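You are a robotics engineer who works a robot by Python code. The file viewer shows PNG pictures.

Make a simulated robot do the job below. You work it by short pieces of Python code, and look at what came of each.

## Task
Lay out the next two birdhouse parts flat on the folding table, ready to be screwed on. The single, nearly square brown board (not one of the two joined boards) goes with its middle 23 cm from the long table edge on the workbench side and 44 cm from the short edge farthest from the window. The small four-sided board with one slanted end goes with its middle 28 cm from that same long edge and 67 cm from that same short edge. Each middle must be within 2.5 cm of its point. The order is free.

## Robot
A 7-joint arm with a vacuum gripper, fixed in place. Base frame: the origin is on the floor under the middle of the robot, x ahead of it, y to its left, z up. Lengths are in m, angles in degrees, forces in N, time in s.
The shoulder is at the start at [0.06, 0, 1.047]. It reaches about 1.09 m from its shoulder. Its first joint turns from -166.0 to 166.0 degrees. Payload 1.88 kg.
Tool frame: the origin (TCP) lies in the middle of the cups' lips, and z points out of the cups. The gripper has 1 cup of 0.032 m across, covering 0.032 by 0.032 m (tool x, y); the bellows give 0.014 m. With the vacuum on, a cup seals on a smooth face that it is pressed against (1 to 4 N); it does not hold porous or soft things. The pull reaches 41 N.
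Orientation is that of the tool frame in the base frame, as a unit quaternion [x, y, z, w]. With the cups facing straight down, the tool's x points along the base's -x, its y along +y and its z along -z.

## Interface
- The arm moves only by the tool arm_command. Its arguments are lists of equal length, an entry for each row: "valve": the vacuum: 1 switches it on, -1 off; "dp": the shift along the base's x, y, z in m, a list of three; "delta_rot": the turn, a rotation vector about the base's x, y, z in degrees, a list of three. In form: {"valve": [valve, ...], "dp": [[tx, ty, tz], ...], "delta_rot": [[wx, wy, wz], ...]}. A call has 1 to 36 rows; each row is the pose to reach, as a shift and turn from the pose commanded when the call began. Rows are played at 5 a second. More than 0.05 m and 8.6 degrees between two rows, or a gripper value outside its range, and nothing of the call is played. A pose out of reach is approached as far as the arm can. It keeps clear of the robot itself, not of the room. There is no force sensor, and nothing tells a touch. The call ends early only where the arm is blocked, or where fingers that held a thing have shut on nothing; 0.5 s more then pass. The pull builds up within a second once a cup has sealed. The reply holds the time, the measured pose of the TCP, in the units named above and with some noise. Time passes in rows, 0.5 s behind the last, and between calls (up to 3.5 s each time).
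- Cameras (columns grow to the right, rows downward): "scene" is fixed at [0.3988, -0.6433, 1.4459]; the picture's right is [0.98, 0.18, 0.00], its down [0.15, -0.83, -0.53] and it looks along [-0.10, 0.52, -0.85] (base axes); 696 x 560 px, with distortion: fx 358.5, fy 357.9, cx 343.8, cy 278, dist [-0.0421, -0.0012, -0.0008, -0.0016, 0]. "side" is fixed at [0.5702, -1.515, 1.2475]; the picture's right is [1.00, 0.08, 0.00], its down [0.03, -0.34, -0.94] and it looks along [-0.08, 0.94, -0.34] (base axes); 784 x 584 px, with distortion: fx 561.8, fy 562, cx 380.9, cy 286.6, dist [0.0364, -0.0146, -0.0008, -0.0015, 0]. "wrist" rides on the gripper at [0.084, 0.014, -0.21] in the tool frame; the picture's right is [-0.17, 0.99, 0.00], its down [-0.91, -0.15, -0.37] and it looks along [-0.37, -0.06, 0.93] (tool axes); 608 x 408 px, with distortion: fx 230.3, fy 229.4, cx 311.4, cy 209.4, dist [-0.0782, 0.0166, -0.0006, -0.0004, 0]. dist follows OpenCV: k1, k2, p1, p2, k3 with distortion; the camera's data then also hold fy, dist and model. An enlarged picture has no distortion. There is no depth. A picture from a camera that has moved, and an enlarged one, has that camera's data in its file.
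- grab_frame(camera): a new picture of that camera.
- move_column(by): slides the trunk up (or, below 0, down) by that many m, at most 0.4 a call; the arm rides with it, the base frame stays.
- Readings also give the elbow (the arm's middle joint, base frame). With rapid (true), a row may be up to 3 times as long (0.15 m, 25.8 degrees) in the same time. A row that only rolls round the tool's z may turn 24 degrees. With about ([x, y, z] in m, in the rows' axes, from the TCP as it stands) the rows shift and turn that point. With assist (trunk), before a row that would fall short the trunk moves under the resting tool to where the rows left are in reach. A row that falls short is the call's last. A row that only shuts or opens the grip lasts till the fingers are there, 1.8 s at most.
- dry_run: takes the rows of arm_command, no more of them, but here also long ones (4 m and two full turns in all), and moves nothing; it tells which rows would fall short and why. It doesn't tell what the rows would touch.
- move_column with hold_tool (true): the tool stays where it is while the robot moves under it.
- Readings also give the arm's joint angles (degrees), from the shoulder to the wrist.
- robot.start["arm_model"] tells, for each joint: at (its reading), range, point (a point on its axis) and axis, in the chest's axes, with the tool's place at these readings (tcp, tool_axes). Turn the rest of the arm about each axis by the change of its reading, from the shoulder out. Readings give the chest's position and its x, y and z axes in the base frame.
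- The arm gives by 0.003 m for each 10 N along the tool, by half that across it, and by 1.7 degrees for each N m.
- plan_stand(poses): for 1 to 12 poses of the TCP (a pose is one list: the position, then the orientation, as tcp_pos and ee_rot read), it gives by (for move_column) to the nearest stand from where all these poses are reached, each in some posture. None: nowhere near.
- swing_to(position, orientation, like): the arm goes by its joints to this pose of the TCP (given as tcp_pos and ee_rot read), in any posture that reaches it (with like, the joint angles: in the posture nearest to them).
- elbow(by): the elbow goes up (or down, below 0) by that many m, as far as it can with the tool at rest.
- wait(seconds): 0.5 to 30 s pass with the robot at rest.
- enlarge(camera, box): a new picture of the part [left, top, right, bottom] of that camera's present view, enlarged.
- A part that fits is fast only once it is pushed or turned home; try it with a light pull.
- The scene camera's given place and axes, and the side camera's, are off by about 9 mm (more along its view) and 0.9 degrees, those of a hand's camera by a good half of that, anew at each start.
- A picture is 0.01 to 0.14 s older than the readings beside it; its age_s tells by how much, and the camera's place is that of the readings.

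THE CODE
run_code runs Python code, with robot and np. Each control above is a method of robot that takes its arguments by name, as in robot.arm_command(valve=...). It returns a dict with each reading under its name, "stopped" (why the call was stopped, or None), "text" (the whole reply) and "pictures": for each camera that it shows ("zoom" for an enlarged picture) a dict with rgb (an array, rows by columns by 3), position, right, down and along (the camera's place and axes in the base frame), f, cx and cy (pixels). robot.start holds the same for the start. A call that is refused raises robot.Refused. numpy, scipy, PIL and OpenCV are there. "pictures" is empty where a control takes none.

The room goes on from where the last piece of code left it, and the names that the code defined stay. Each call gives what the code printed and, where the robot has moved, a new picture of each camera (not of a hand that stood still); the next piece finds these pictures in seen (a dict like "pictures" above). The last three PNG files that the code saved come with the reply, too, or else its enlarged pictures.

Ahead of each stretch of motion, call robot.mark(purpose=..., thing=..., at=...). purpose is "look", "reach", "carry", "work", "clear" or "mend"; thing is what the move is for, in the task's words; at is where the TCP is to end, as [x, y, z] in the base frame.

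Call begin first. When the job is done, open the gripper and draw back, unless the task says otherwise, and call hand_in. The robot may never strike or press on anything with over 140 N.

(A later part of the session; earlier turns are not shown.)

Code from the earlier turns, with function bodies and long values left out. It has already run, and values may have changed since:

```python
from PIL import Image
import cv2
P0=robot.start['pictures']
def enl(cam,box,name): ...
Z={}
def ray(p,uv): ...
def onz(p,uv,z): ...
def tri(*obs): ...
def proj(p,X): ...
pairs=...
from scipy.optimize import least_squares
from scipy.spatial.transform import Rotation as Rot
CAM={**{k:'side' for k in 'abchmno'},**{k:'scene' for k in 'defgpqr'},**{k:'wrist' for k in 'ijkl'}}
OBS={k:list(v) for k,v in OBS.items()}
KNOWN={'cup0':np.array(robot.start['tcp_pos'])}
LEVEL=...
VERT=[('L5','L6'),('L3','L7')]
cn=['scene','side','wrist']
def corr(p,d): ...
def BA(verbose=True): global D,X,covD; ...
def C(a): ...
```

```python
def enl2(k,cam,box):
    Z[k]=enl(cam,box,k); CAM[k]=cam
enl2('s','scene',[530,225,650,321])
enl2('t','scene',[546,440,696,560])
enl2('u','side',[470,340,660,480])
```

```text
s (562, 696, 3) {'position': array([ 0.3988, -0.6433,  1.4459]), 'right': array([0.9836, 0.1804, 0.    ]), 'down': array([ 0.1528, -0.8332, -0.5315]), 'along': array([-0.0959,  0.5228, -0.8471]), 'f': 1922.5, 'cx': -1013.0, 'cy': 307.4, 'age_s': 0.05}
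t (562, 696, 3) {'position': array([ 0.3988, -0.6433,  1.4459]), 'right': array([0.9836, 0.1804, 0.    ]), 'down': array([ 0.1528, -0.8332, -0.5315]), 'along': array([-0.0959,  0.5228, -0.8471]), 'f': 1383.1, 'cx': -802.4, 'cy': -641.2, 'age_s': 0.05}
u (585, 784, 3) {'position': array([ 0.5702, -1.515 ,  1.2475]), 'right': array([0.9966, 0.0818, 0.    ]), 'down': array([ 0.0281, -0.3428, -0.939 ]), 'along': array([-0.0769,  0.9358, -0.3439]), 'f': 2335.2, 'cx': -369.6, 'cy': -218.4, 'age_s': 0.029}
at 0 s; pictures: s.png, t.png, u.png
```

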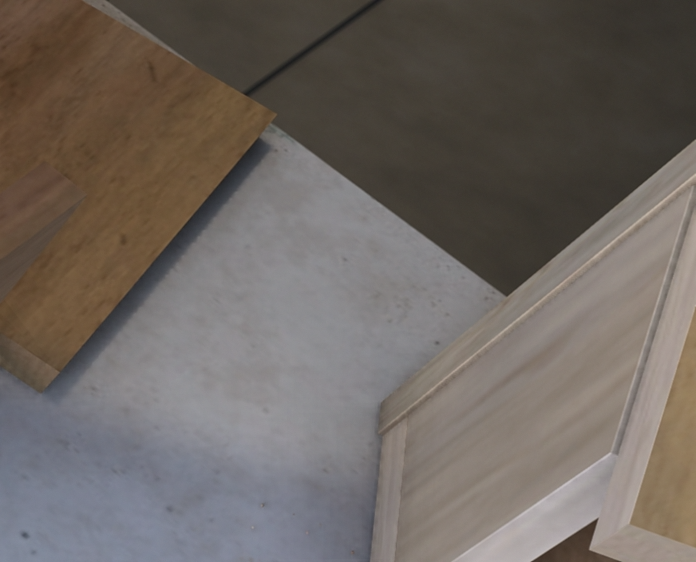

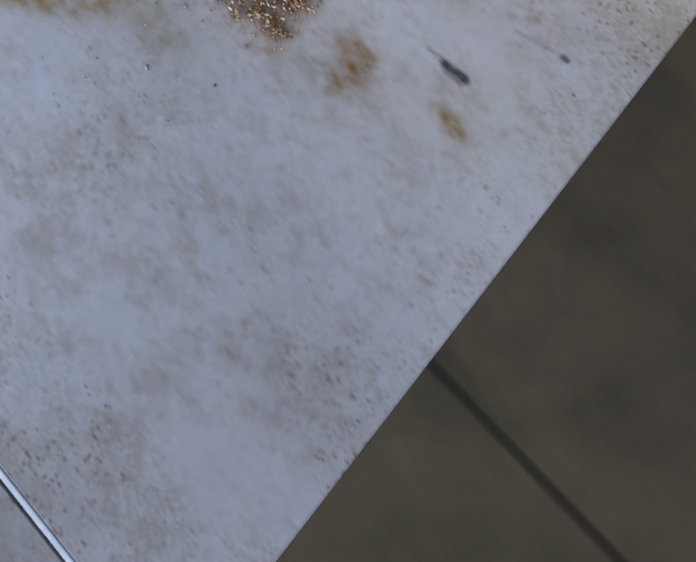

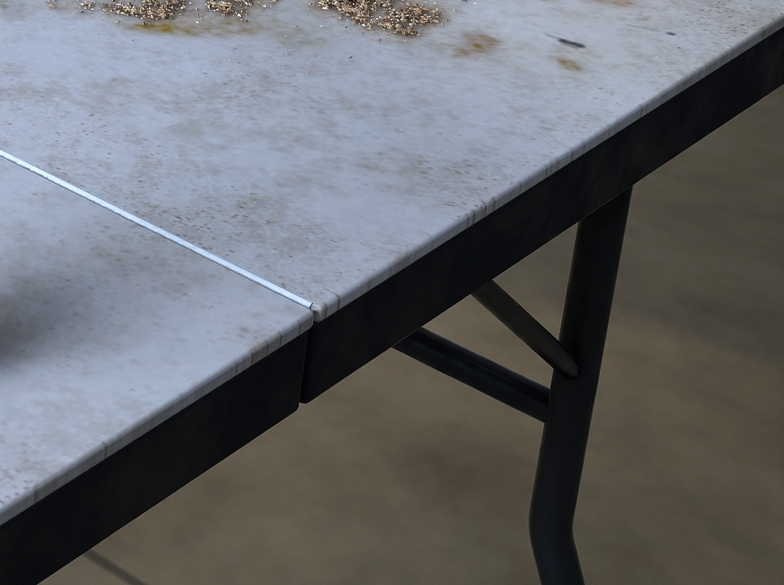

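```python
enl2('v','side',[270,420,490,584])
enl2('w','side',[20,360,320,584])
enl2('x','side',[380,280,620,460])
```

```text
v (585, 784, 3) {'position': array([ 0.5702, -1.515 ,  1.2475]), 'right': array([0.9966, 0.0818, 0.    ]), 'down': array([ 0.0281, -0.3428, -0.939 ]), 'along': array([-0.0769,  0.9358, -0.3439]), 'f': 2008.4, 'cx': 394.6, 'cy': -472.7, 'age_s': 0.029}
w (585, 784, 3) {'position': array([ 0.5702, -1.515 ,  1.2475]), 'right': array([0.9966, 0.0818, 0.    ]), 'down': array([ 0.0281, -0.3428, -0.939 ]), 'along': array([-0.0769,  0.9358, -0.3439]), 'f': 1478.1, 'cx': 938.7, 'cy': -191.0, 'age_s': 0.029}
x (585, 784, 3) {'position': array([ 0.5702, -1.515 ,  1.2475]), 'right': array([0.9966, 0.0818, 0.    ]), 'down': array([ 0.0281, -0.3428, -0.939 ]), 'along': array([-0.0769,  0.9358, -0.3439]), 'f': 1830.3, 'cx': 5.5, 'cy': 21.3, 'age_s': 0.029}
at 0 s; pictures: v.png, w.png, x.png
```

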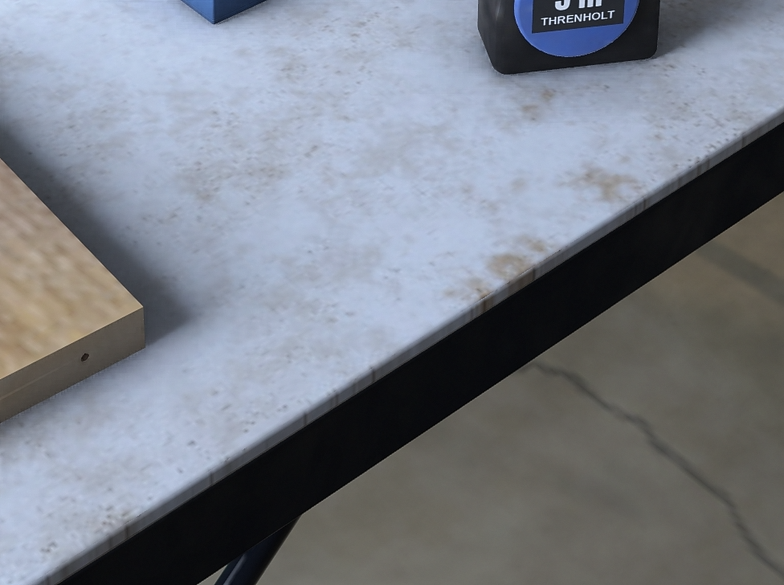

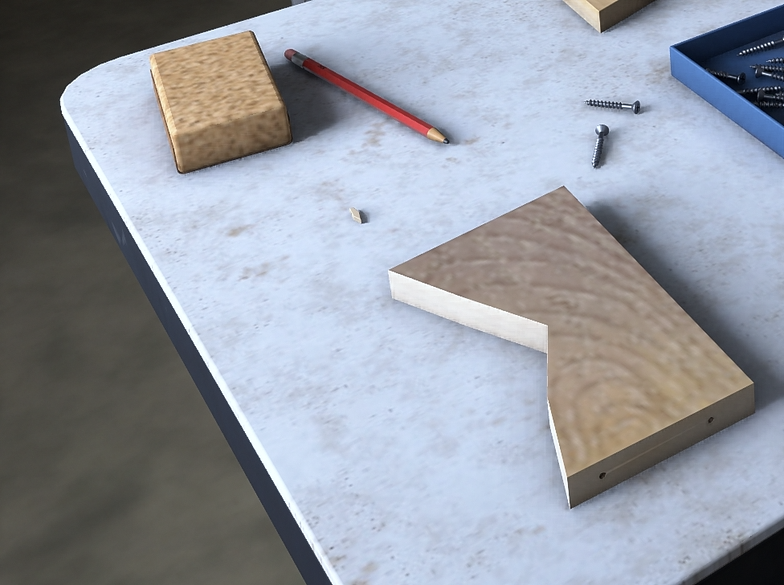

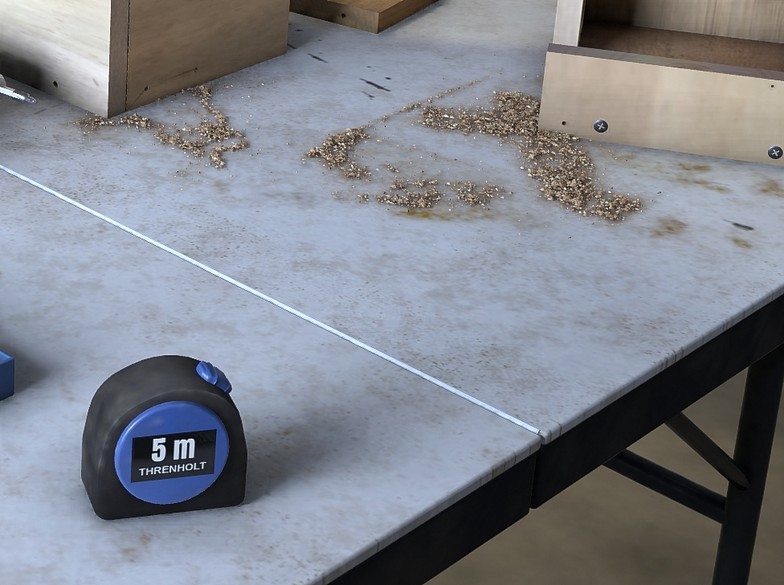

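```python
OBS['dot']=[('t',(565,58)),('a',(233,511))]; LEVEL['table'].append('dot')
BA(False)
ZT=np.mean([X[n][2] for n in LEVEL['table']]);print(ZT)
EDG={'wb':[('t',(696,19)),('t',(432,361)),('t',(277,561)),('i',(0,124)),('i',(330,250)),('i',(460,300))],
'far':[('s',(280,128)),('s',(505,294)),('b',(600,327)),('b',(720,361)),('a',(450,292)),('e',(480,178))],
'rob':[('r',(403,0)),('r',(165,151)),('d',(0,228)),('d',(363,0)),('e',(0,295)),('c',(0,284)),('c',(600,106))],
'win':[('r',(66,335)),('r',(114,560)),('w',(80,150)),('w',(329,583))],
'seam':[('x',(0,168)),('x',(538,434)),('t',(0,475)),('t',(68,561))]}
def fit_table():
    global U,V,O,E
    E={k:np.array([onz(C(a),uv,ZT-0.002)[:2] for a,uv in v]) for k,v in EDG.items()}
    def r(x):
        u=np.array([np.cos(x[0]),np.sin(x[0])]);v=np.array([u[1],-u[0]])
        return np.r_[E['wb']@v-x[1],E['rob']@v-x[2],E['far']@u-x[3],E['win']@u-x[4],E['seam']@u-(x[3]+x[4])/2]
    s=least_squares(r,[np.radians(225),0,0,0,0]);x=s.x
    U=np.array([np.cos(x[0]),np.sin(x[0])]);V=np.array([U[1],-U[0]]);O=U*x[3]+V*x[1]
    print(np.degrees(x[0]),'W',x[2]-x[1],'L',x[4]-x[3],'O',O,'res',s.fun)
fit_table()
def tab(p): p=np.array(p)[...,:2]-O; return np.stack([p@U,p@V],-1)
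def wor(u,v): return O+u*U+v*V
T1=wor(.44,.23);T2=wor(.67,.28);print(T1,T2)
SQ=np.array([X[n] for n in LEVEL['stop']]);TR=np.array([X[n] for n in LEVEL['ttop']])
def cen(P):
    P=P[:,:2];Q=np.roll(P,-1,0);c=P[:,0]*Q[:,1]-Q[:,0]*P[:,1];return ((P+Q)*c[:,None]).sum(0)/(3*c.sum())
for P in (SQ,TR): print(tab(P),np.linalg.norm(P-np.roll(P,-1,0),axis=1),cen(P),P.mean(0),cv2.minAreaRect((P[:,:2]*1000).astype(np.float32)))
def topview(p,z,name,polys=(),pts=(),x0=-.1,x1=1.3,y0=-1.2,y1=.25,s=700):
    xs=np.arange(x0,x1,1/s);ys=np.arange(y1,y0,-1/s)
    G=np.stack([*np.meshgrid(xs,ys),np.full((len(ys),len(xs)),z)],-1)
    uv=proj(p,G.reshape(-1,3)).reshape(len(ys),len(xs),2).astype(np.float32)
    im=cv2.remap(p['rgb'],uv[...,0],uv[...,1],cv2.INTER_CUBIC)
    f=lambda P:(int(round((P[0]-x0)*s)),int(round((y1-P[1])*s)))
    for P in polys: cv2.polylines(im,[np.array([f(q) for q in P])],True,(255,0,0),1,cv2.LINE_AA)
    for q in pts: cv2.circle(im,f(q),int(.025*s),(0,255,0),1,cv2.LINE_AA);cv2.circle(im,f(q),2,(0,255,0),-1)
    Image.fromarray(im).save(name)
TB=[wor(0,0),wor(1.22,0),wor(1.22,.61),wor(0,.61)]
pl=[TB,SQ,TR,SQ[:,:2]-cen(SQ)+T1,TR[:,:2]-cen(TR)+T2]
topview(C('scene0'),ZT,'top1.png',pl,[T1,T2]);topview(C('side0'),ZT,'top2.png',pl,[T1,T2,wor(1.22-.44,.23),wor(1.22-.67,.28)])
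```

```text
cost 15.061694890573929
scene [-0.0022  0.0008 -0.0048] [ 1.1315  0.1312 -0.0518]
side [-0.0002  0.0012  0.0038] [-0.1974  0.7181 -0.207 ]
wrist [0.0053 0.0019 0.0012] [ 0.4006  0.5502 -0.1943]
0.7393862374415313
225.20789917179349 W 0.6138301894472049 L 1.2044354450975545 O [ 1.2124 -0.2884] res [ 0.002   0.0026  0.003  -0.0048 -0.0018 -0.001   0.0002 -0.0004 -0.0004
 -0.0003 -0.0015  0.0016  0.0008  0.0007  0.0005 -0.0001 -0.001  -0.0005
  0.0005 -0.0015 -0.0003  0.0008  0.0013 -0.0007  0.0001  0.0001  0.0002]
[ 0.7392 -0.4386] [ 0.5417 -0.5666]
[[0.0468 0.6253]
 [0.017  0.4452]
 [0.2144 0.4127]
 [0.245  0.5938]] [0.1825 0.2    0.1837 0.2006] [ 0.7517 -0.0154] [ 0.7518 -0.0154  0.7565] ((751.435302734375, -15.326339721679688), (200.80816650390625, 183.67950439453125), 54.55305099487305)
[[0.8879 0.5917]
 [0.7932 0.5868]
 [0.8002 0.4647]
 [0.8963 0.4323]] [0.0948 0.1223 0.1015 0.1596] [ 0.248  -0.5237] [ 0.2493 -0.5221  0.7567] ((255.69485473632812, -528.88671875), (94.82646179199219, 159.6955108642578), 42.18814468383789)
at 0 s; pictures: top1.png, top2.png
```

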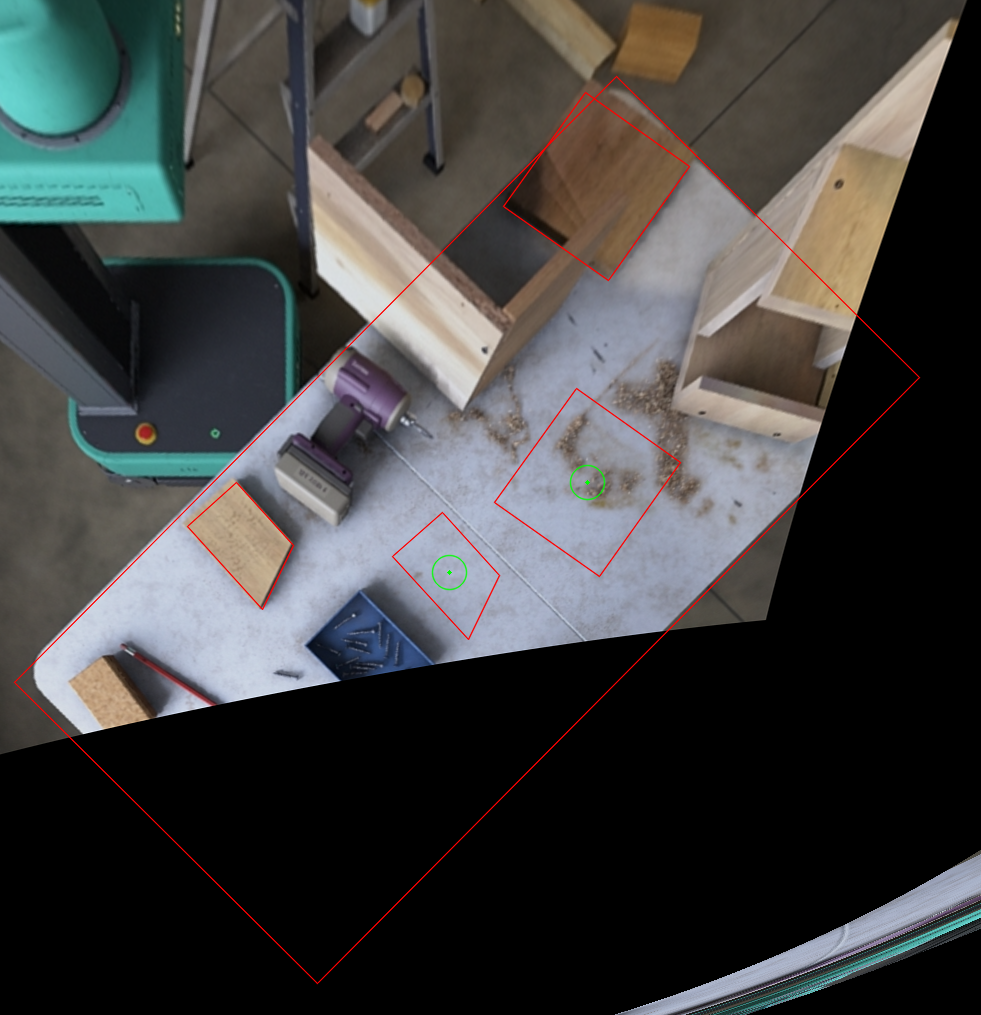

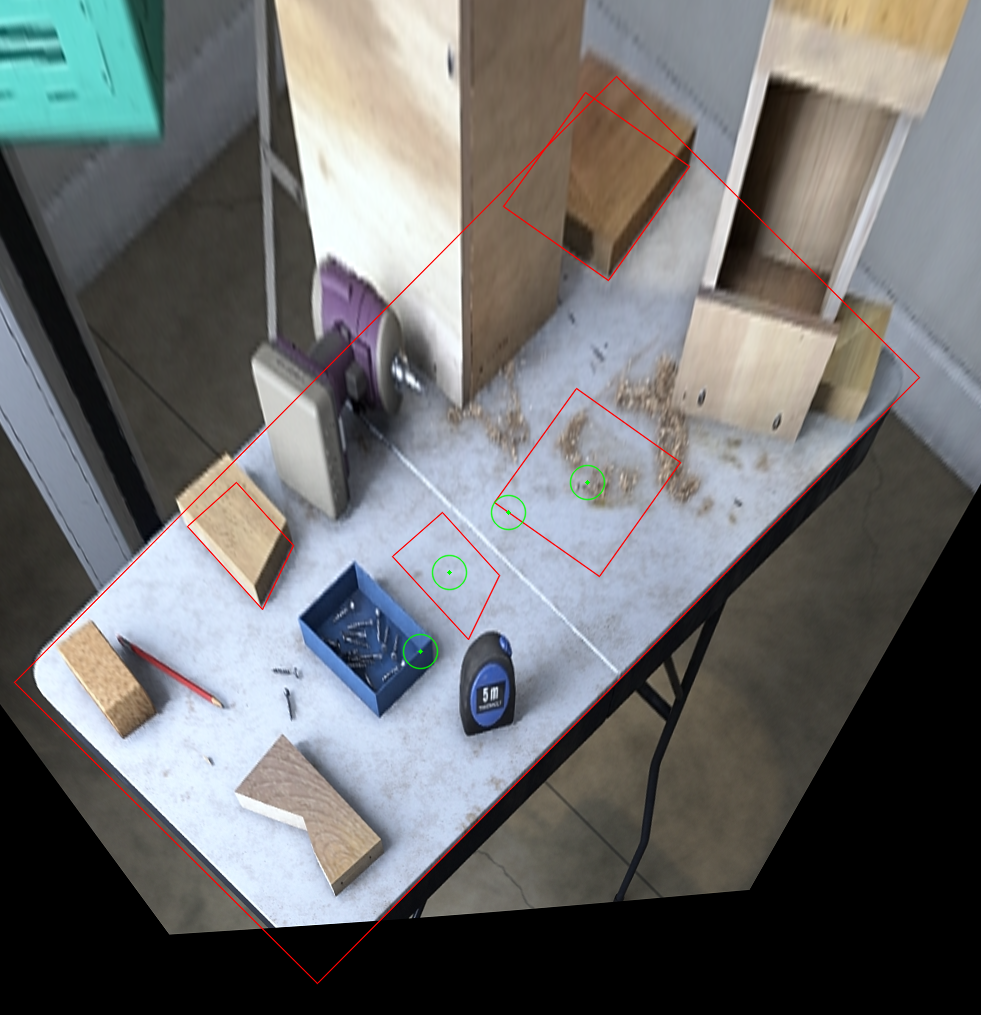

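```python
cmd=np.array(robot.start['tcp_pos'])
S=np.array([0.06,0.0]);rad=(T1-S)/np.linalg.norm(T1-S);print(np.linalg.norm(T1-S),rad)
for off in (0,.02,.03,.04,.05):
    p=np.r_[T1-off*rad,0.75]
    print(off,robot.plan_stand(poses=[[*p,0,1,0,0]])['text'])
    W=[[.73,0,.85],[.73,0,.75],[.70,0,1.0],[.66,-.36,1.0],[*p[:2],.80],p]
    r=robot.dry_run(valve=[-1]*len(W),dp=[list(np.array(w)-cmd) for w in W],delta_rot=[[0,0,0]]*len(W))
    print(r['text'])
print(r)
```

```text
0.8085050557397673 [ 0.8401 -0.5425]
0 by: None
would fall short: row 5, 6 (row 5: the arm is stretched; short by 0.066 m and 0.0 degrees; no clear posture reaches the last pose from here; it does with the tool turned by [0.0, -30.0, 0.0] degrees about the base axes; with assist the robot looks for a place from which the rows are in reach)
0.02 by: None
would fall short: row 5, 6 (row 5: the arm is stretched; short by 0.012 m and 0.0 degrees; no clear posture reaches the last pose from here; it does with the tool turned by [0.0, -15.0, 0.0] degrees about the base axes; with assist the robot looks for a place from which the rows are in reach)
0.03 by: None
every row is in reach
0.04 by: None
every row is in reach
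0.05 by: None
every row is in reach
{'stopped': None, 'text': 'every row is in reach', 'every row is in reach': '', 'pictures': {}}
at 0 s; pictures: scene, wrist, side
```

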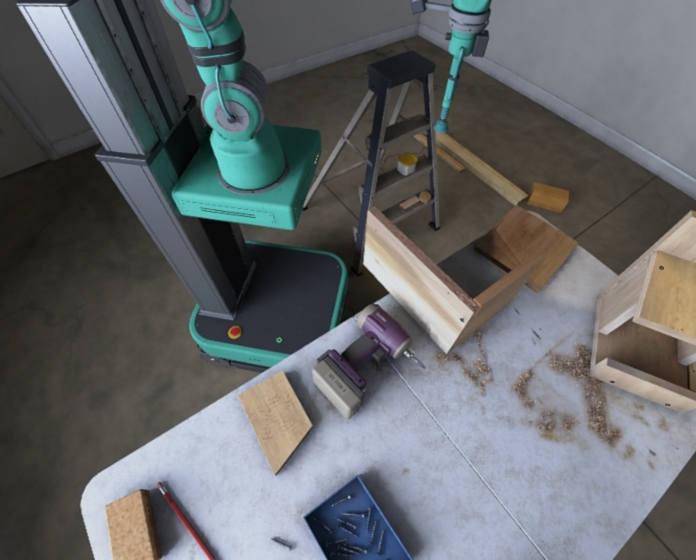

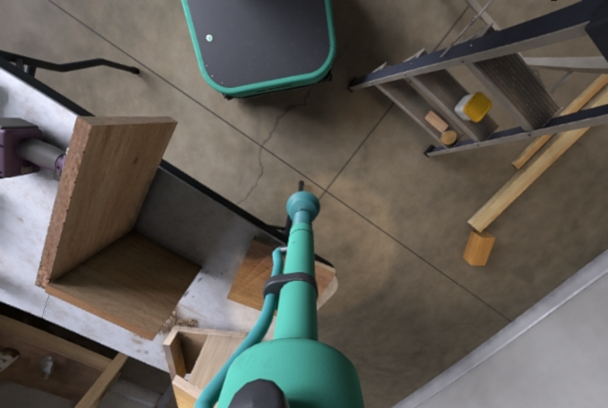

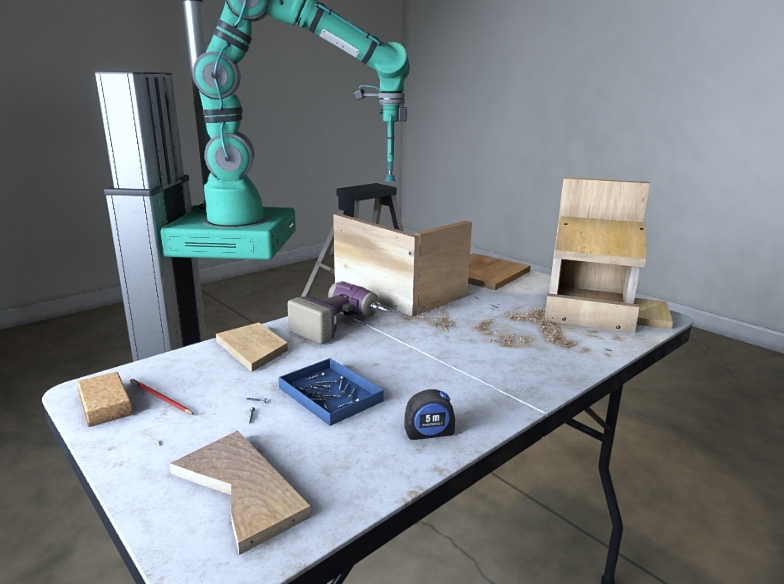

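```python
from scipy.interpolate import BSpline
yaw=0.0
def path(ctrl,vmax=.2,acc=.35,slow_end=0,slow_start=0,vslow=.04):
    ctrl=np.array(ctrl,float);n=len(ctrl);k=min(3,n-1)
    t=np.r_[np.zeros(k),np.linspace(0,1,n-k+1),np.ones(k)]
    Q=BSpline(t,ctrl,k)(np.linspace(0,1,2000))
    ds=np.maximum(np.linalg.norm(np.diff(Q[:,:3],axis=0),axis=1),np.abs(np.diff(Q[:,3]))*.05/8.0)
    s=np.r_[0,np.cumsum(ds)];L=s[-1];m=(s[1:]+s[:-1])/2
    v=np.minimum(vmax,np.minimum(np.sqrt(2*acc*m),np.sqrt(2*acc*(L-m))))
    if slow_end: v=np.minimum(v,np.sqrt(vslow**2+2*acc*np.maximum(0,L-m-slow_end)))
    if slow_start: v=np.minimum(v,np.sqrt(vslow**2+2*acc*np.maximum(0,m-slow_start)))
    T=np.r_[0,np.cumsum(ds/np.maximum(v,1e-6))];N=int(np.ceil(T[-1]/.2))
    tt=np.arange(1,N+1)*T[-1]/N
    return np.stack([np.interp(tt,T,Q[:,i]) for i in range(4)],1)
def args(R,valve):
    valve=[valve]*len(R) if np.isscalar(valve) else valve
    return dict(valve=[int(v) for v in valve],dp=(R[:,:3]-cmd).tolist(),delta_rot=[[0,0,float(a-yaw)] for a in R[:,3]])
def play(R,valve):
    global cmd,yaw,last
    last=robot.arm_command(**args(R,valve));print(last['text'])
    if last['stopped'] is None: cmd=R[-1,:3].copy();yaw=R[-1,3]
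    else: cmd=np.array(last['tcp_pos']);print('STOPPED',last['stopped'])
    return last
TH1=-9.35
def rz(a): a=np.radians(a);return np.array([[np.cos(a),-np.sin(a)],[np.sin(a),np.cos(a)]])
G1=cen(SQ)+rz(-TH1)@(-rad*.035);ZB=SQ[:,2].mean();print(G1,ZB)
R=path([[*cmd,0],[.62,.04,.96,0],[*G1,.89,0],[*G1,.81,0],[*G1,ZB-.007,0]],slow_end=.02)
R=np.vstack([R,R[-1:]])
val=[1 if z<ZB+.012 else -1 for z in R[:,2]]
print(len(R),robot.dry_run(**args(R,val))['text'])
robot.mark(purpose='reach',thing='the single, nearly square brown board',at=R[-1,:3].tolist())
play(R,val)
enl2('A','scene',[455,170,600,300]);enl2('B','side',[430,200,550,300]);enl2('Cw','wrist',[130,90,490,330])
```

```text
[ 0.7196 -0.0015] 0.7565194243000065
16 every row is in reach
time: 3.4
tcp_pos: [0.7212, -0.0019, 0.758]
ee_rot: [0.001, 1.0, 0.001, 0.0]
joint angles: [0.2, 42.4, 19.5, 63.5, -17.2, 63.9, -17.5]
elbow: [0.388, -0.0024, 1.2512]
joints allow a turn about the tool's z of: [190.0, -150.0]
trunk travel left (down, up): [-0.49, 0.1]
chest position: [-0.002, 0.0004, 1.048]
chest axes: [[1.0, 0.0001, 0.0015], [-0.0001, 1.0, -0.0004], [-0.0015, 0.0004, 1.0]]
A (562, 696, 3) {'position': array([ 0.3988, -0.6433,  1.4459]), 'right': array([0.9836, 0.1804, 0.    ]), 'down': array([ 0.1528, -0.8332, -0.5315]), 'along': array([-0.0959,  0.5228, -0.8471]), 'f': 1503.0, 'cx': -440.6, 'cy': 466.3, 'age_s': 0.033}
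B (585, 784, 3) {'position': array([ 0.5702, -1.515 ,  1.2475]), 'right': array([0.9966, 0.0818, 0.    ]), 'down': array([ 0.0281, -0.3428, -0.939 ]), 'along': array([-0.0769,  0.9358, -0.3439]), 'f': 3291.7, 'cx': -246.5, 'cy': 506.3, 'age_s': 0.044}
Cw (410, 608, 3) {'position': array([0.6363, 0.0122, 0.9686]), 'right': array([0.1671, 0.986 , 0.0017]), 'down': array([ 0.9134, -0.1554,  0.3763]), 'along': array([ 0.3712, -0.0613, -0.9265]), 'f': 364.6, 'cx': 306.1, 'cy': 203.3, 'age_s': 0.029}
at 3 s; pictures: scene, wrist, side, A.png, B.png, Cw.png
```

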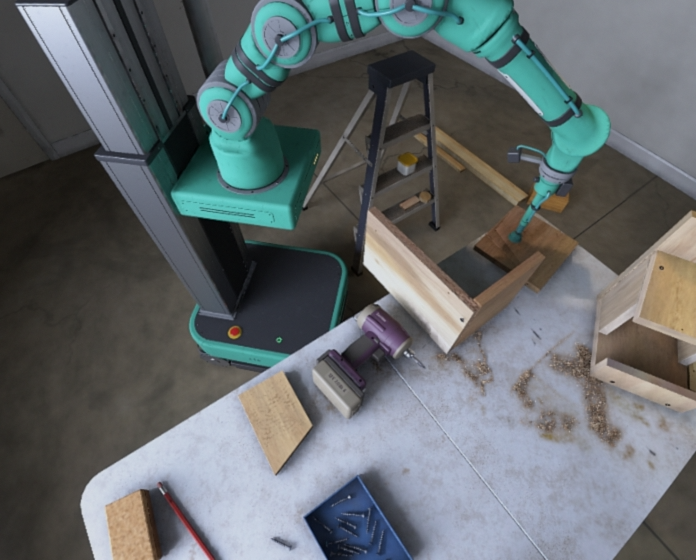

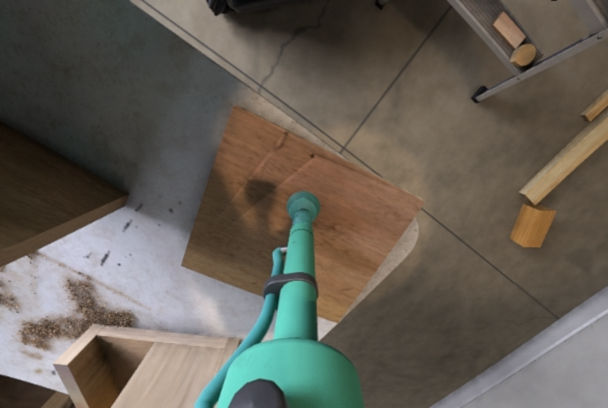

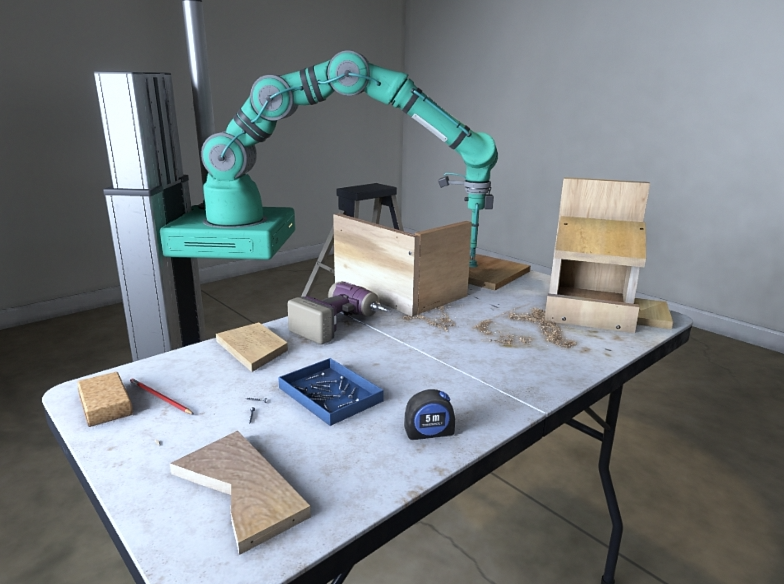

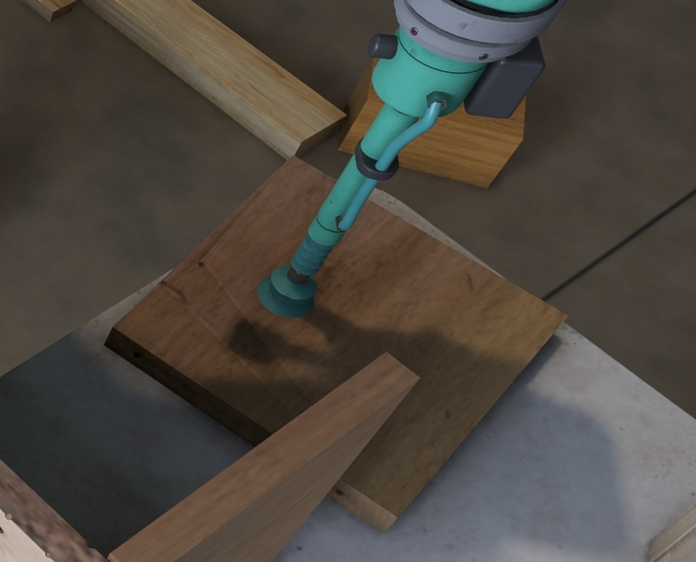

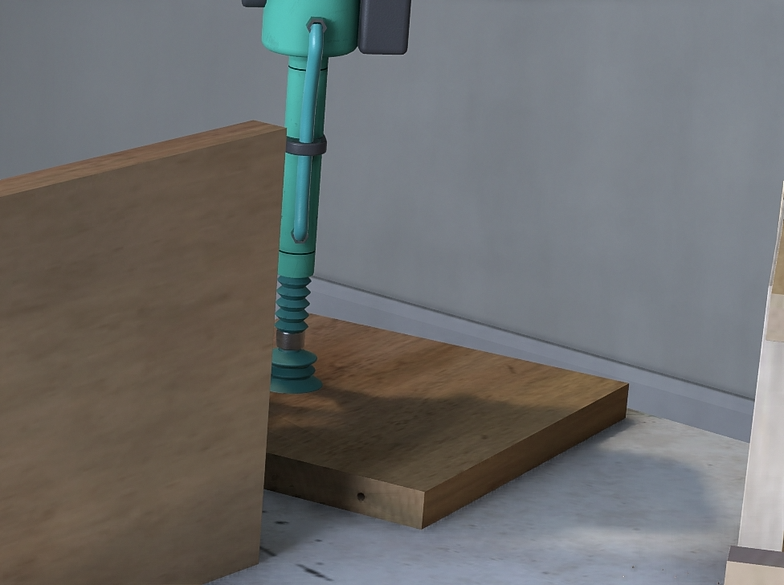

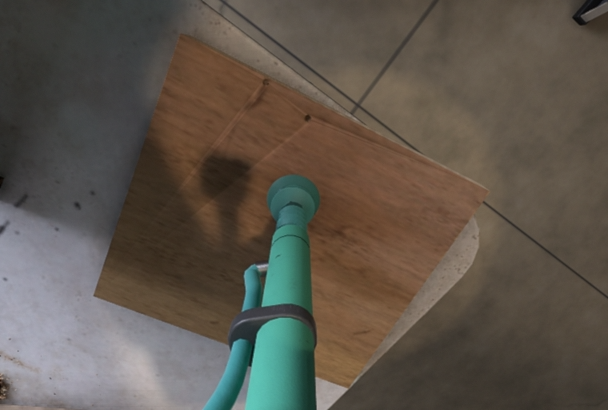

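```python
OBS['s1'].append(('Cw',(490,190)));OBS['s2'].append(('Cw',(348,389)));OBS['s3'].append(('Cw',(94,296)));OBS['s4'].append(('Cw',(180,34)))
OBS['cup1']=[('A',(286,295.5)),('Cw',(294,200.5))];KNOWN['cup1']=np.array(last['tcp_pos'])
OBS['sh']=[('A',(201,264)),('Cw',(307,118))];LEVEL['stop']=['s1','s2','s3','s4','sh']
BA(False)
ZT=np.mean([X[n][2] for n in LEVEL['table']]);fit_table()
SQ=np.array([X[n] for n in ['s1','s2','s3','s4']]);TR=np.array([X[n] for n in LEVEL['ttop']])
T1=wor(.44,.23);T2=wor(.67,.28);print(ZT,SQ,cen(SQ),T1,T2)
grip1=np.array(last['tcp_pos'])
R=path([[*cmd[:2],.756,0],[*cmd[:2],.81,0]],slow_start=.012)
robot.mark(purpose='carry',thing='the single, nearly square brown board',at=[*(T1-.038*rad),.758])
play(R,1)
enl2('A2','scene',[455,150,610,290]);enl2('B2','side',[430,200,550,300]);enl2('C2','wrist',[130,90,490,330])
```

```text
cost 18.267873027957005
scene [-0.0016  0.0001 -0.0025] [1.1668 0.1272 0.0201]
side [-0.0012  0.0006  0.0091] [-0.1757  0.7575 -0.156 ]
wrist [0.0055 0.0031 0.0017] [ 0.4835  0.4971 -0.0669]
225.1376691327233 W 0.6112863311649405 L 1.199934535642185 O [ 1.2091 -0.2881] res [ 0.0018  0.0023  0.0026 -0.0046 -0.0014 -0.0006  0.0001 -0.0006 -0.0005
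 -0.0004 -0.0015  0.0018  0.0011  0.0005  0.0005 -0.0001 -0.001   0.
  0.0004 -0.0013 -0.0002  0.0007  0.0011 -0.0009  0.0002  0.      0.0001]
0.7403431412443672 [[ 0.7348  0.1184  0.7575]
 [ 0.883   0.0124  0.7574]
 [ 0.7673 -0.1496  0.7575]
 [ 0.6182 -0.044   0.7575]] [ 0.7507 -0.0157] [ 0.7357 -0.4377] [ 0.538  -0.5655]
time: 4.7
tcp_pos: [0.7196, -0.0025, 0.8112]
ee_rot: [0.002, 1.0, 0.001, -0.002]
joint angles: [0.2, 39.0, 17.4, 64.3, -19.1, 69.9, -19.5]
elbow: [0.3754, -0.0016, 1.2787]
joints allow a turn about the tool's z of: [190.0, -150.0]
trunk travel left (down, up): [-0.49, 0.1]
chest position: [0.0003, 0.0005, 1.0463]
chest axes: [[1.0, 0.0, 0.0005], [0.0, 1.0, -0.0003], [-0.0005, 0.0003, 1.0]]
A2 (562, 696, 3) {'position': array([ 0.3988, -0.6433,  1.4459]), 'right': array([0.9836, 0.1804, 0.    ]), 'down': array([ 0.1528, -0.8332, -0.5315]), 'along': array([-0.0959,  0.5228, -0.8471]), 'f': 1390.0, 'cx': -403.5, 'cy': 513.3, 'age_s': 0.026}
B2 (585, 784, 3) {'position': array([ 0.5702, -1.515 ,  1.2475]), 'right': array([0.9966, 0.0818, 0.    ]), 'down': array([ 0.0281, -0.3428, -0.939 ]), 'along': array([-0.0769,  0.9358, -0.3439]), 'f': 3291.7, 'cx': -246.5, 'cy': 506.3, 'age_s': 0.037}
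C2 (410, 608, 3) {'position': array([0.6359, 0.0124, 1.0214]), 'right': array([0.1671, 0.9859, 0.0019]), 'down': array([ 0.9153, -0.156 ,  0.3715]), 'along': array([ 0.3665, -0.0603, -0.9285]), 'f': 364.6, 'cx': 306.1, 'cy': 203.3, 'age_s': 0.055}
at 5 s; pictures: scene, wrist, side, A2.png, B2.png, C2.png
```

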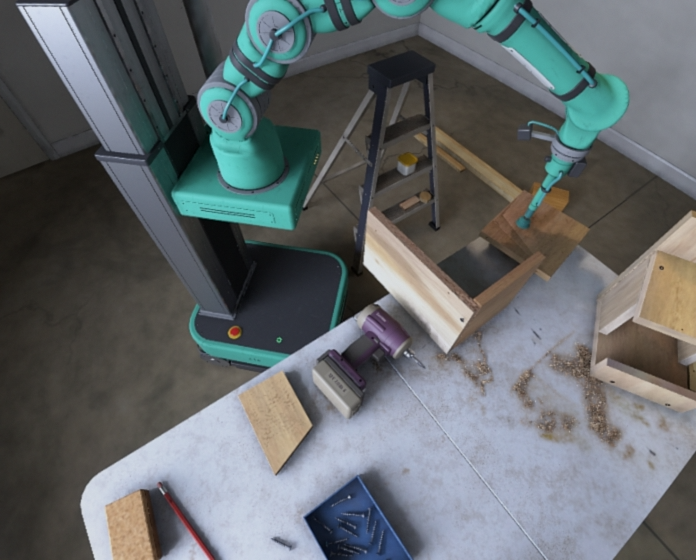

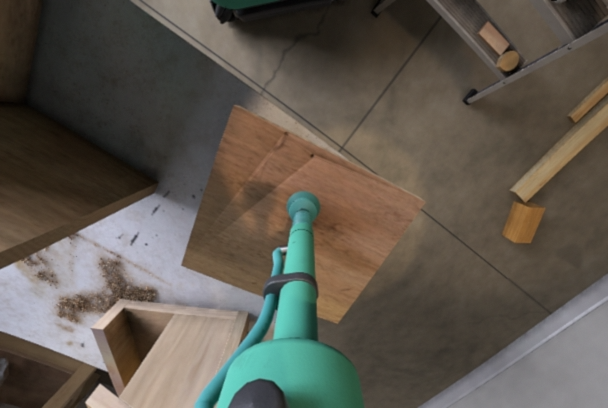

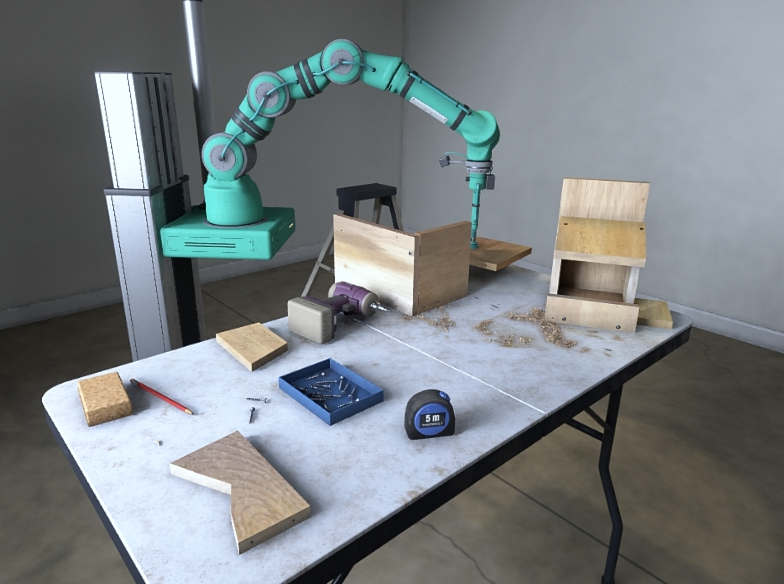

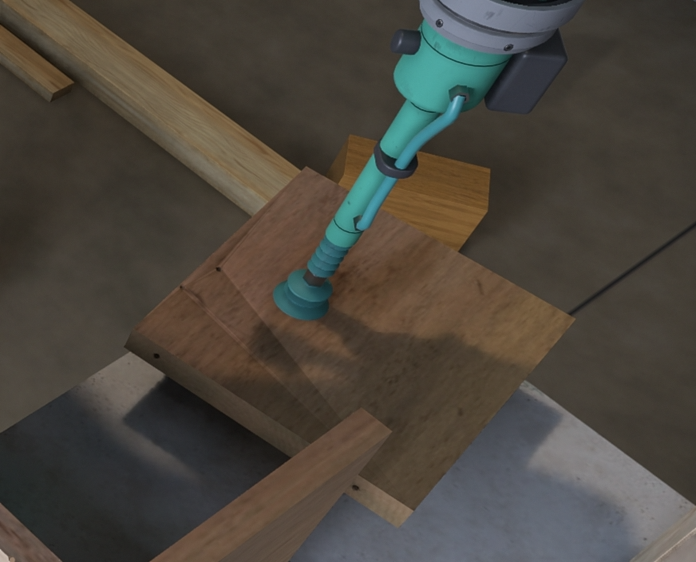

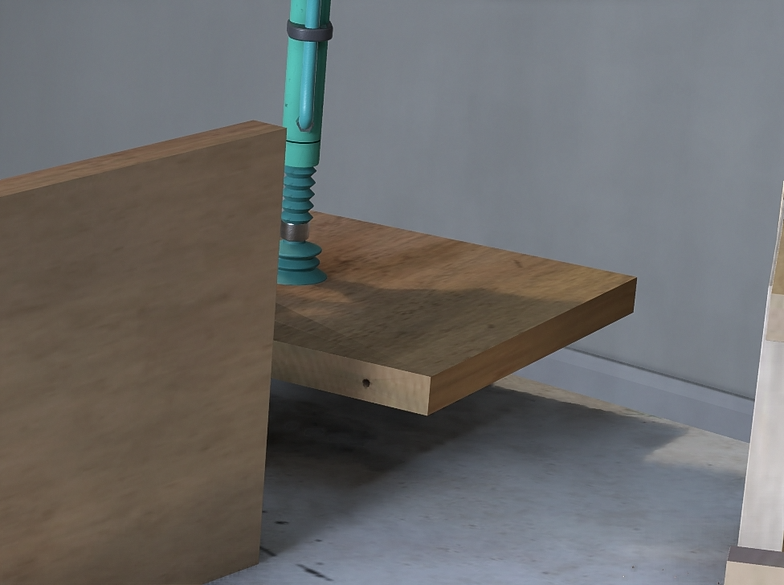

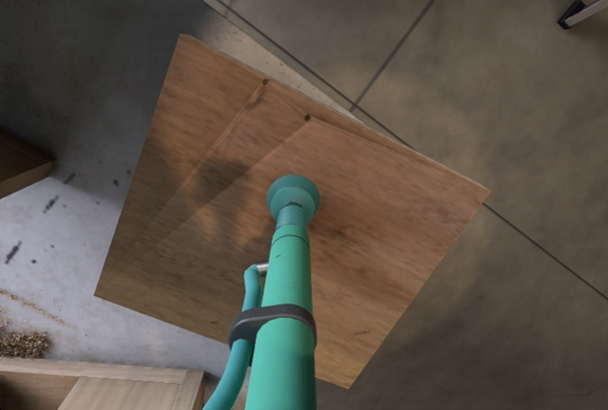

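```python
from scipy.spatial import cKDTree
off1=cen(SQ)-grip1[:2];rad=(T1-S)/np.linalg.norm(T1-S)
P1=T1-rz(TH1)@off1-.003*rad;print(P1,np.linalg.norm(P1-S))
def wall(a,b,z1,z0=.74):
    return np.array([[*(a[:2]+(b[:2]-a[:2])*t),z] for t in np.linspace(0,1,60) for z in np.linspace(z0,z1,40)])
w=(X['b7']-X['b6'])
roof=np.array([tri((C('p'),(537,128)),(C('n'),(267,166)))[0],tri((C('p'),(487,293)),(C('n'),(247,276)))[0]]);print(roof)
OB={'joined':np.vstack([wall(X['L3'],X['L5'],.93),wall(X['L4'],X['L5']+X['L4']-X['L3'],.93),wall(X['L5'],X['L1'],.93),wall(X['L1'],X['L2'],.93),wall(X['L2'],X['L5']+X['L2']-X['L1'],.93)]),
'house':np.vstack([wall(X['b5'],X['b5']+w,1.03),wall(X['b5']+[.005,.018,0],X['b5'],1.03),wall(X['b5'],roof[1],.935),wall(roof[1],roof[1]+w,.89),wall(X['b5'],X['b6'],.8),wall(X['b6'],X['b7'],.8)])}
def clear(R,poly,OB):
    pts=np.array([[*(poly[i]+(poly[(i+1)%4]-poly[i])*t),z] for i in range(4) for t in np.linspace(0,1,30) for z in (0,-.018)]+[[*((poly[0]*(1-a)+poly[1]*a)*(1-b)+(poly[3]*(1-a)+poly[2]*a)*b),-.018] for a in np.linspace(0,1,15) for b in np.linspace(0,1,15)])
    tr={k:cKDTree(v) for k,v in OB.items()}
    for r in R:
        q=np.c_[pts[:,:2]@rz(r[3]).T,pts[:,2]]+r[:3]
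        print(r,{k:round(t.query(q)[0].min(),3) for k,t in tr.items()},'wrist dist',round(np.linalg.norm(r[:3]+[0,0,.306]-[.06,0,1.047]),3))
R=path([[*cmd,0],[.712,0,.89,0],[.69,-.005,.995,0],[.665,-.13,1.005,-2],[.645,-.27,1.005,-6],[.66,-.39,.995,TH1],[*(P1-.012*rad),.88,TH1],[*P1,.81,TH1],[*P1,.756,TH1]],vmax=.18,slow_end=.02,vslow=.03)
clear(R,SQ[:,:2]-grip1[:2],OB)
print(len(R),robot.dry_run(**args(R,1))['text'])
```

```text
[ 0.7063 -0.4176] 0.7695005172025378
[[ 0.9095 -0.1452  0.9345]
 [ 0.8747 -0.267   0.8848]]
[ 0.7188 -0.0013  0.818  -0.    ] {'joined': np.float64(0.078), 'house': np.float64(0.105)} wrist dist 0.663
[ 0.7165 -0.0011  0.8393 -0.0007] {'joined': np.float64(0.077), 'house': np.float64(0.107)} wrist dist 0.664
[ 0.7123 -0.0016  0.8723 -0.008 ] {'joined': np.float64(0.074), 'house': np.float64(0.111)} wrist dist 0.665
[ 0.7067 -0.0039  0.907  -0.0375] {'joined': np.float64(0.069), 'house': np.float64(0.114)} wrist dist 0.668
[ 0.6997 -0.0102  0.9408 -0.1232] {'joined': np.float64(0.06), 'house': np.float64(0.116)} wrist dist 0.67
[ 0.6911 -0.0252  0.9712 -0.3428] {'joined': np.float64(0.048), 'house': np.float64(0.114)} wrist dist 0.672
[ 0.6821 -0.0525  0.991  -0.7767] {'joined': np.float64(0.045), 'house': np.float64(0.105)} wrist dist 0.673
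[ 0.6745 -0.0856  0.9997 -1.365 ] {'joined': np.float64(0.052), 'house': np.float64(0.09)} wrist dist 0.672
[ 0.668  -0.12    1.0028 -2.0584] {'joined': np.float64(0.055), 'house': np.float64(0.082)} wrist dist 0.673
[ 0.6622 -0.1547  1.004  -2.8581] {'joined': np.float64(0.056), 'house': np.float64(0.082)} wrist dist 0.675
[ 0.6571 -0.1895  1.0046 -3.7503] {'joined': np.float64(0.057), 'house': np.float64(0.09)} wrist dist 0.68
[ 0.6532 -0.2245  1.0044 -4.7044] {'joined': np.float64(0.056), 'house': np.float64(0.085)} wrist dist 0.687
[ 0.651  -0.2596  1.0036 -5.692 ] {'joined': np.float64(0.056), 'house': np.float64(0.08)} wrist dist 0.697
[ 0.6511 -0.2947  1.0018 -6.6822] {'joined': np.float64(0.054), 'house': np.float64(0.085)} wrist dist 0.71
[ 0.6539 -0.3295  0.9972 -7.6448] {'joined': np.float64(0.049), 'house': np.float64(0.101)} wrist dist 0.726
[ 0.66   -0.362   0.9857 -8.5074] {'joined': np.float64(0.049), 'house': np.float64(0.117)} wrist dist 0.742
[ 0.6693 -0.3862  0.9624 -9.0726] {'joined': np.float64(0.056), 'house': np.float64(0.124)} wrist dist 0.755
[ 0.6793 -0.3995  0.9315 -9.2954] {'joined': np.float64(0.07), 'house': np.float64(0.126)} wrist dist 0.761
[ 0.6886 -0.4067  0.8984 -9.3481] {'joined': np.float64(0.082), 'house': np.float64(0.103)} wrist dist 0.765
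[ 0.6965 -0.4115  0.8645 -9.35  ] {'joined': np.float64(0.091), 'house': np.float64(0.077)} wrist dist 0.768
[ 0.7022 -0.415   0.8299 -9.35  ] {'joined': np.float64(0.097), 'house': np.float64(0.062)} wrist dist 0.77
[ 0.7051 -0.4169  0.7986 -9.35  ] {'joined': np.float64(0.101), 'house': np.float64(0.06)} wrist dist 0.77
[ 0.7059 -0.4174  0.78   -9.35  ] {'joined': np.float64(0.102), 'house': np.float64(0.059)} wrist dist 0.77
[ 0.7061 -0.4175  0.7728 -9.35  ] {'joined': np.float64(0.102), 'house': np.float64(0.059)} wrist dist 0.77
[ 0.7062 -0.4176  0.7669 -9.35  ] {'joined': np.float64(0.102), 'house': np.float64(0.059)} wrist dist 0.77
[ 0.7063 -0.4176  0.7611 -9.35  ] {'joined': np.float64(0.102), 'house': np.float64(0.059)} wrist dist 0.77
[ 0.7063 -0.4176  0.756  -9.35  ] {'joined': np.float64(0.102), 'house': np.float64(0.059)} wrist dist 0.77
27 every row is in reach
at 5 s; pictures: scene, wrist, side
```

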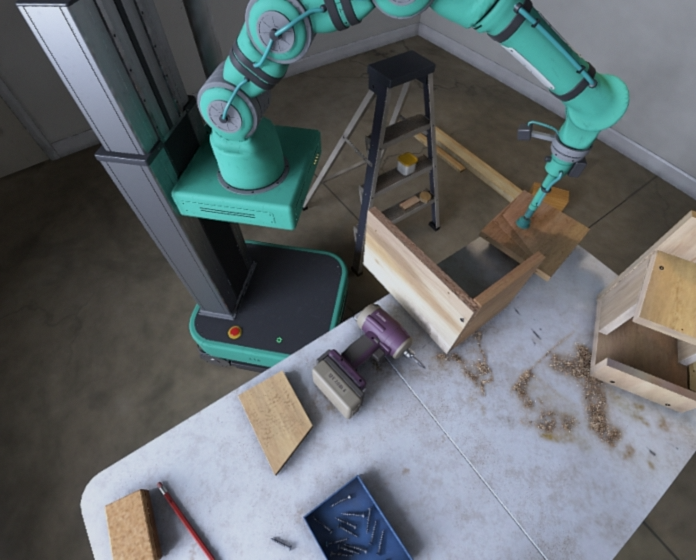

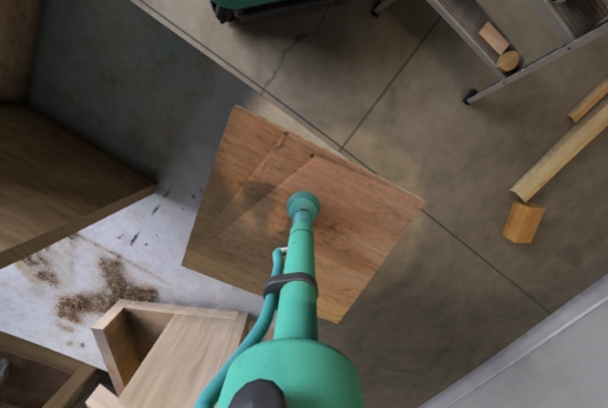

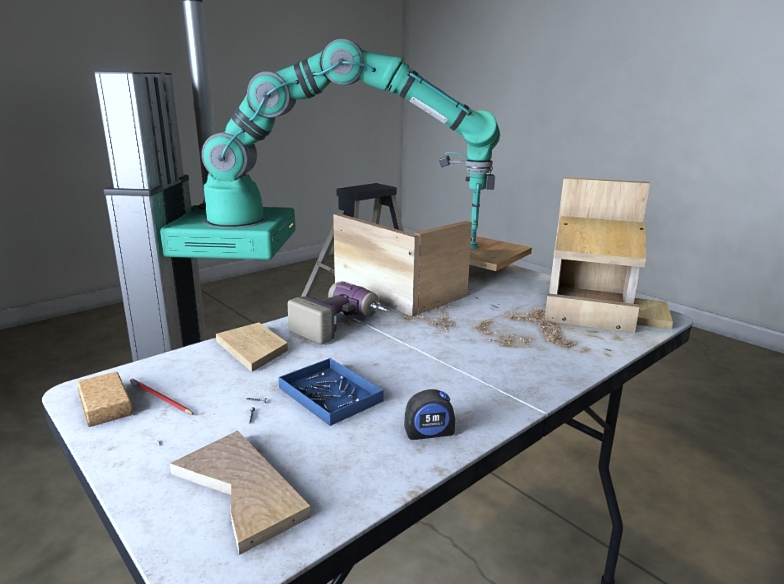

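```python
robot.mark(purpose='carry',thing='the single, nearly square brown board',at=R[-1,:3].tolist())
play(R,1)
enl2('A3','scene',[460,340,660,500]);enl2('B3','side',[420,280,600,400]);enl2('C3','wrist',[130,90,490,330])
```

```text
time: 10.5
tcp_pos: [0.7067, -0.4191, 0.758]
ee_rot: [0.08, 0.997, -0.001, 0.001]
joint angles: [32.9, 71.7, 3.3, 29.8, -26.5, 89.6, -50.1]
elbow: [0.3894, -0.211, 1.1231]
joints allow a turn about the tool's z of: [220.0, -120.0]
trunk travel left (down, up): [-0.49, 0.1]
chest position: [0.0002, 0.0006, 1.0464]
chest axes: [[1.0, 0.0, 0.0006], [0.0, 1.0, -0.0003], [-0.0006, 0.0003, 1.0]]
A3 (562, 696, 3) {'position': array([ 0.3988, -0.6433,  1.4459]), 'right': array([0.9836, 0.1804, 0.    ]), 'down': array([ 0.1528, -0.8332, -0.5315]), 'along': array([-0.0959,  0.5228, -0.8471]), 'f': 1129.8, 'cx': -369.1, 'cy': -192.1, 'age_s': 0.024}
B3 (585, 784, 3) {'position': array([ 0.5702, -1.515 ,  1.2475]), 'right': array([0.9966, 0.0818, 0.    ]), 'down': array([ 0.0281, -0.3428, -0.939 ]), 'along': array([-0.0769,  0.9358, -0.3439]), 'f': 2457.1, 'cx': -171.0, 'cy': 58.9, 'age_s': 0.035}
C3 (410, 608, 3) {'position': array([ 0.625 , -0.3915,  0.9686]), 'right': array([ 0.3224,  0.9466, -0.0022]), 'down': array([ 0.8769, -0.2978,  0.3773]), 'along': array([ 0.3565, -0.1236, -0.9261]), 'f': 364.6, 'cx': 306.1, 'cy': 203.3, 'age_s': 0.053}
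at 11 s; pictures: scene, wrist, side, A3.png, B3.png, C3.png
```

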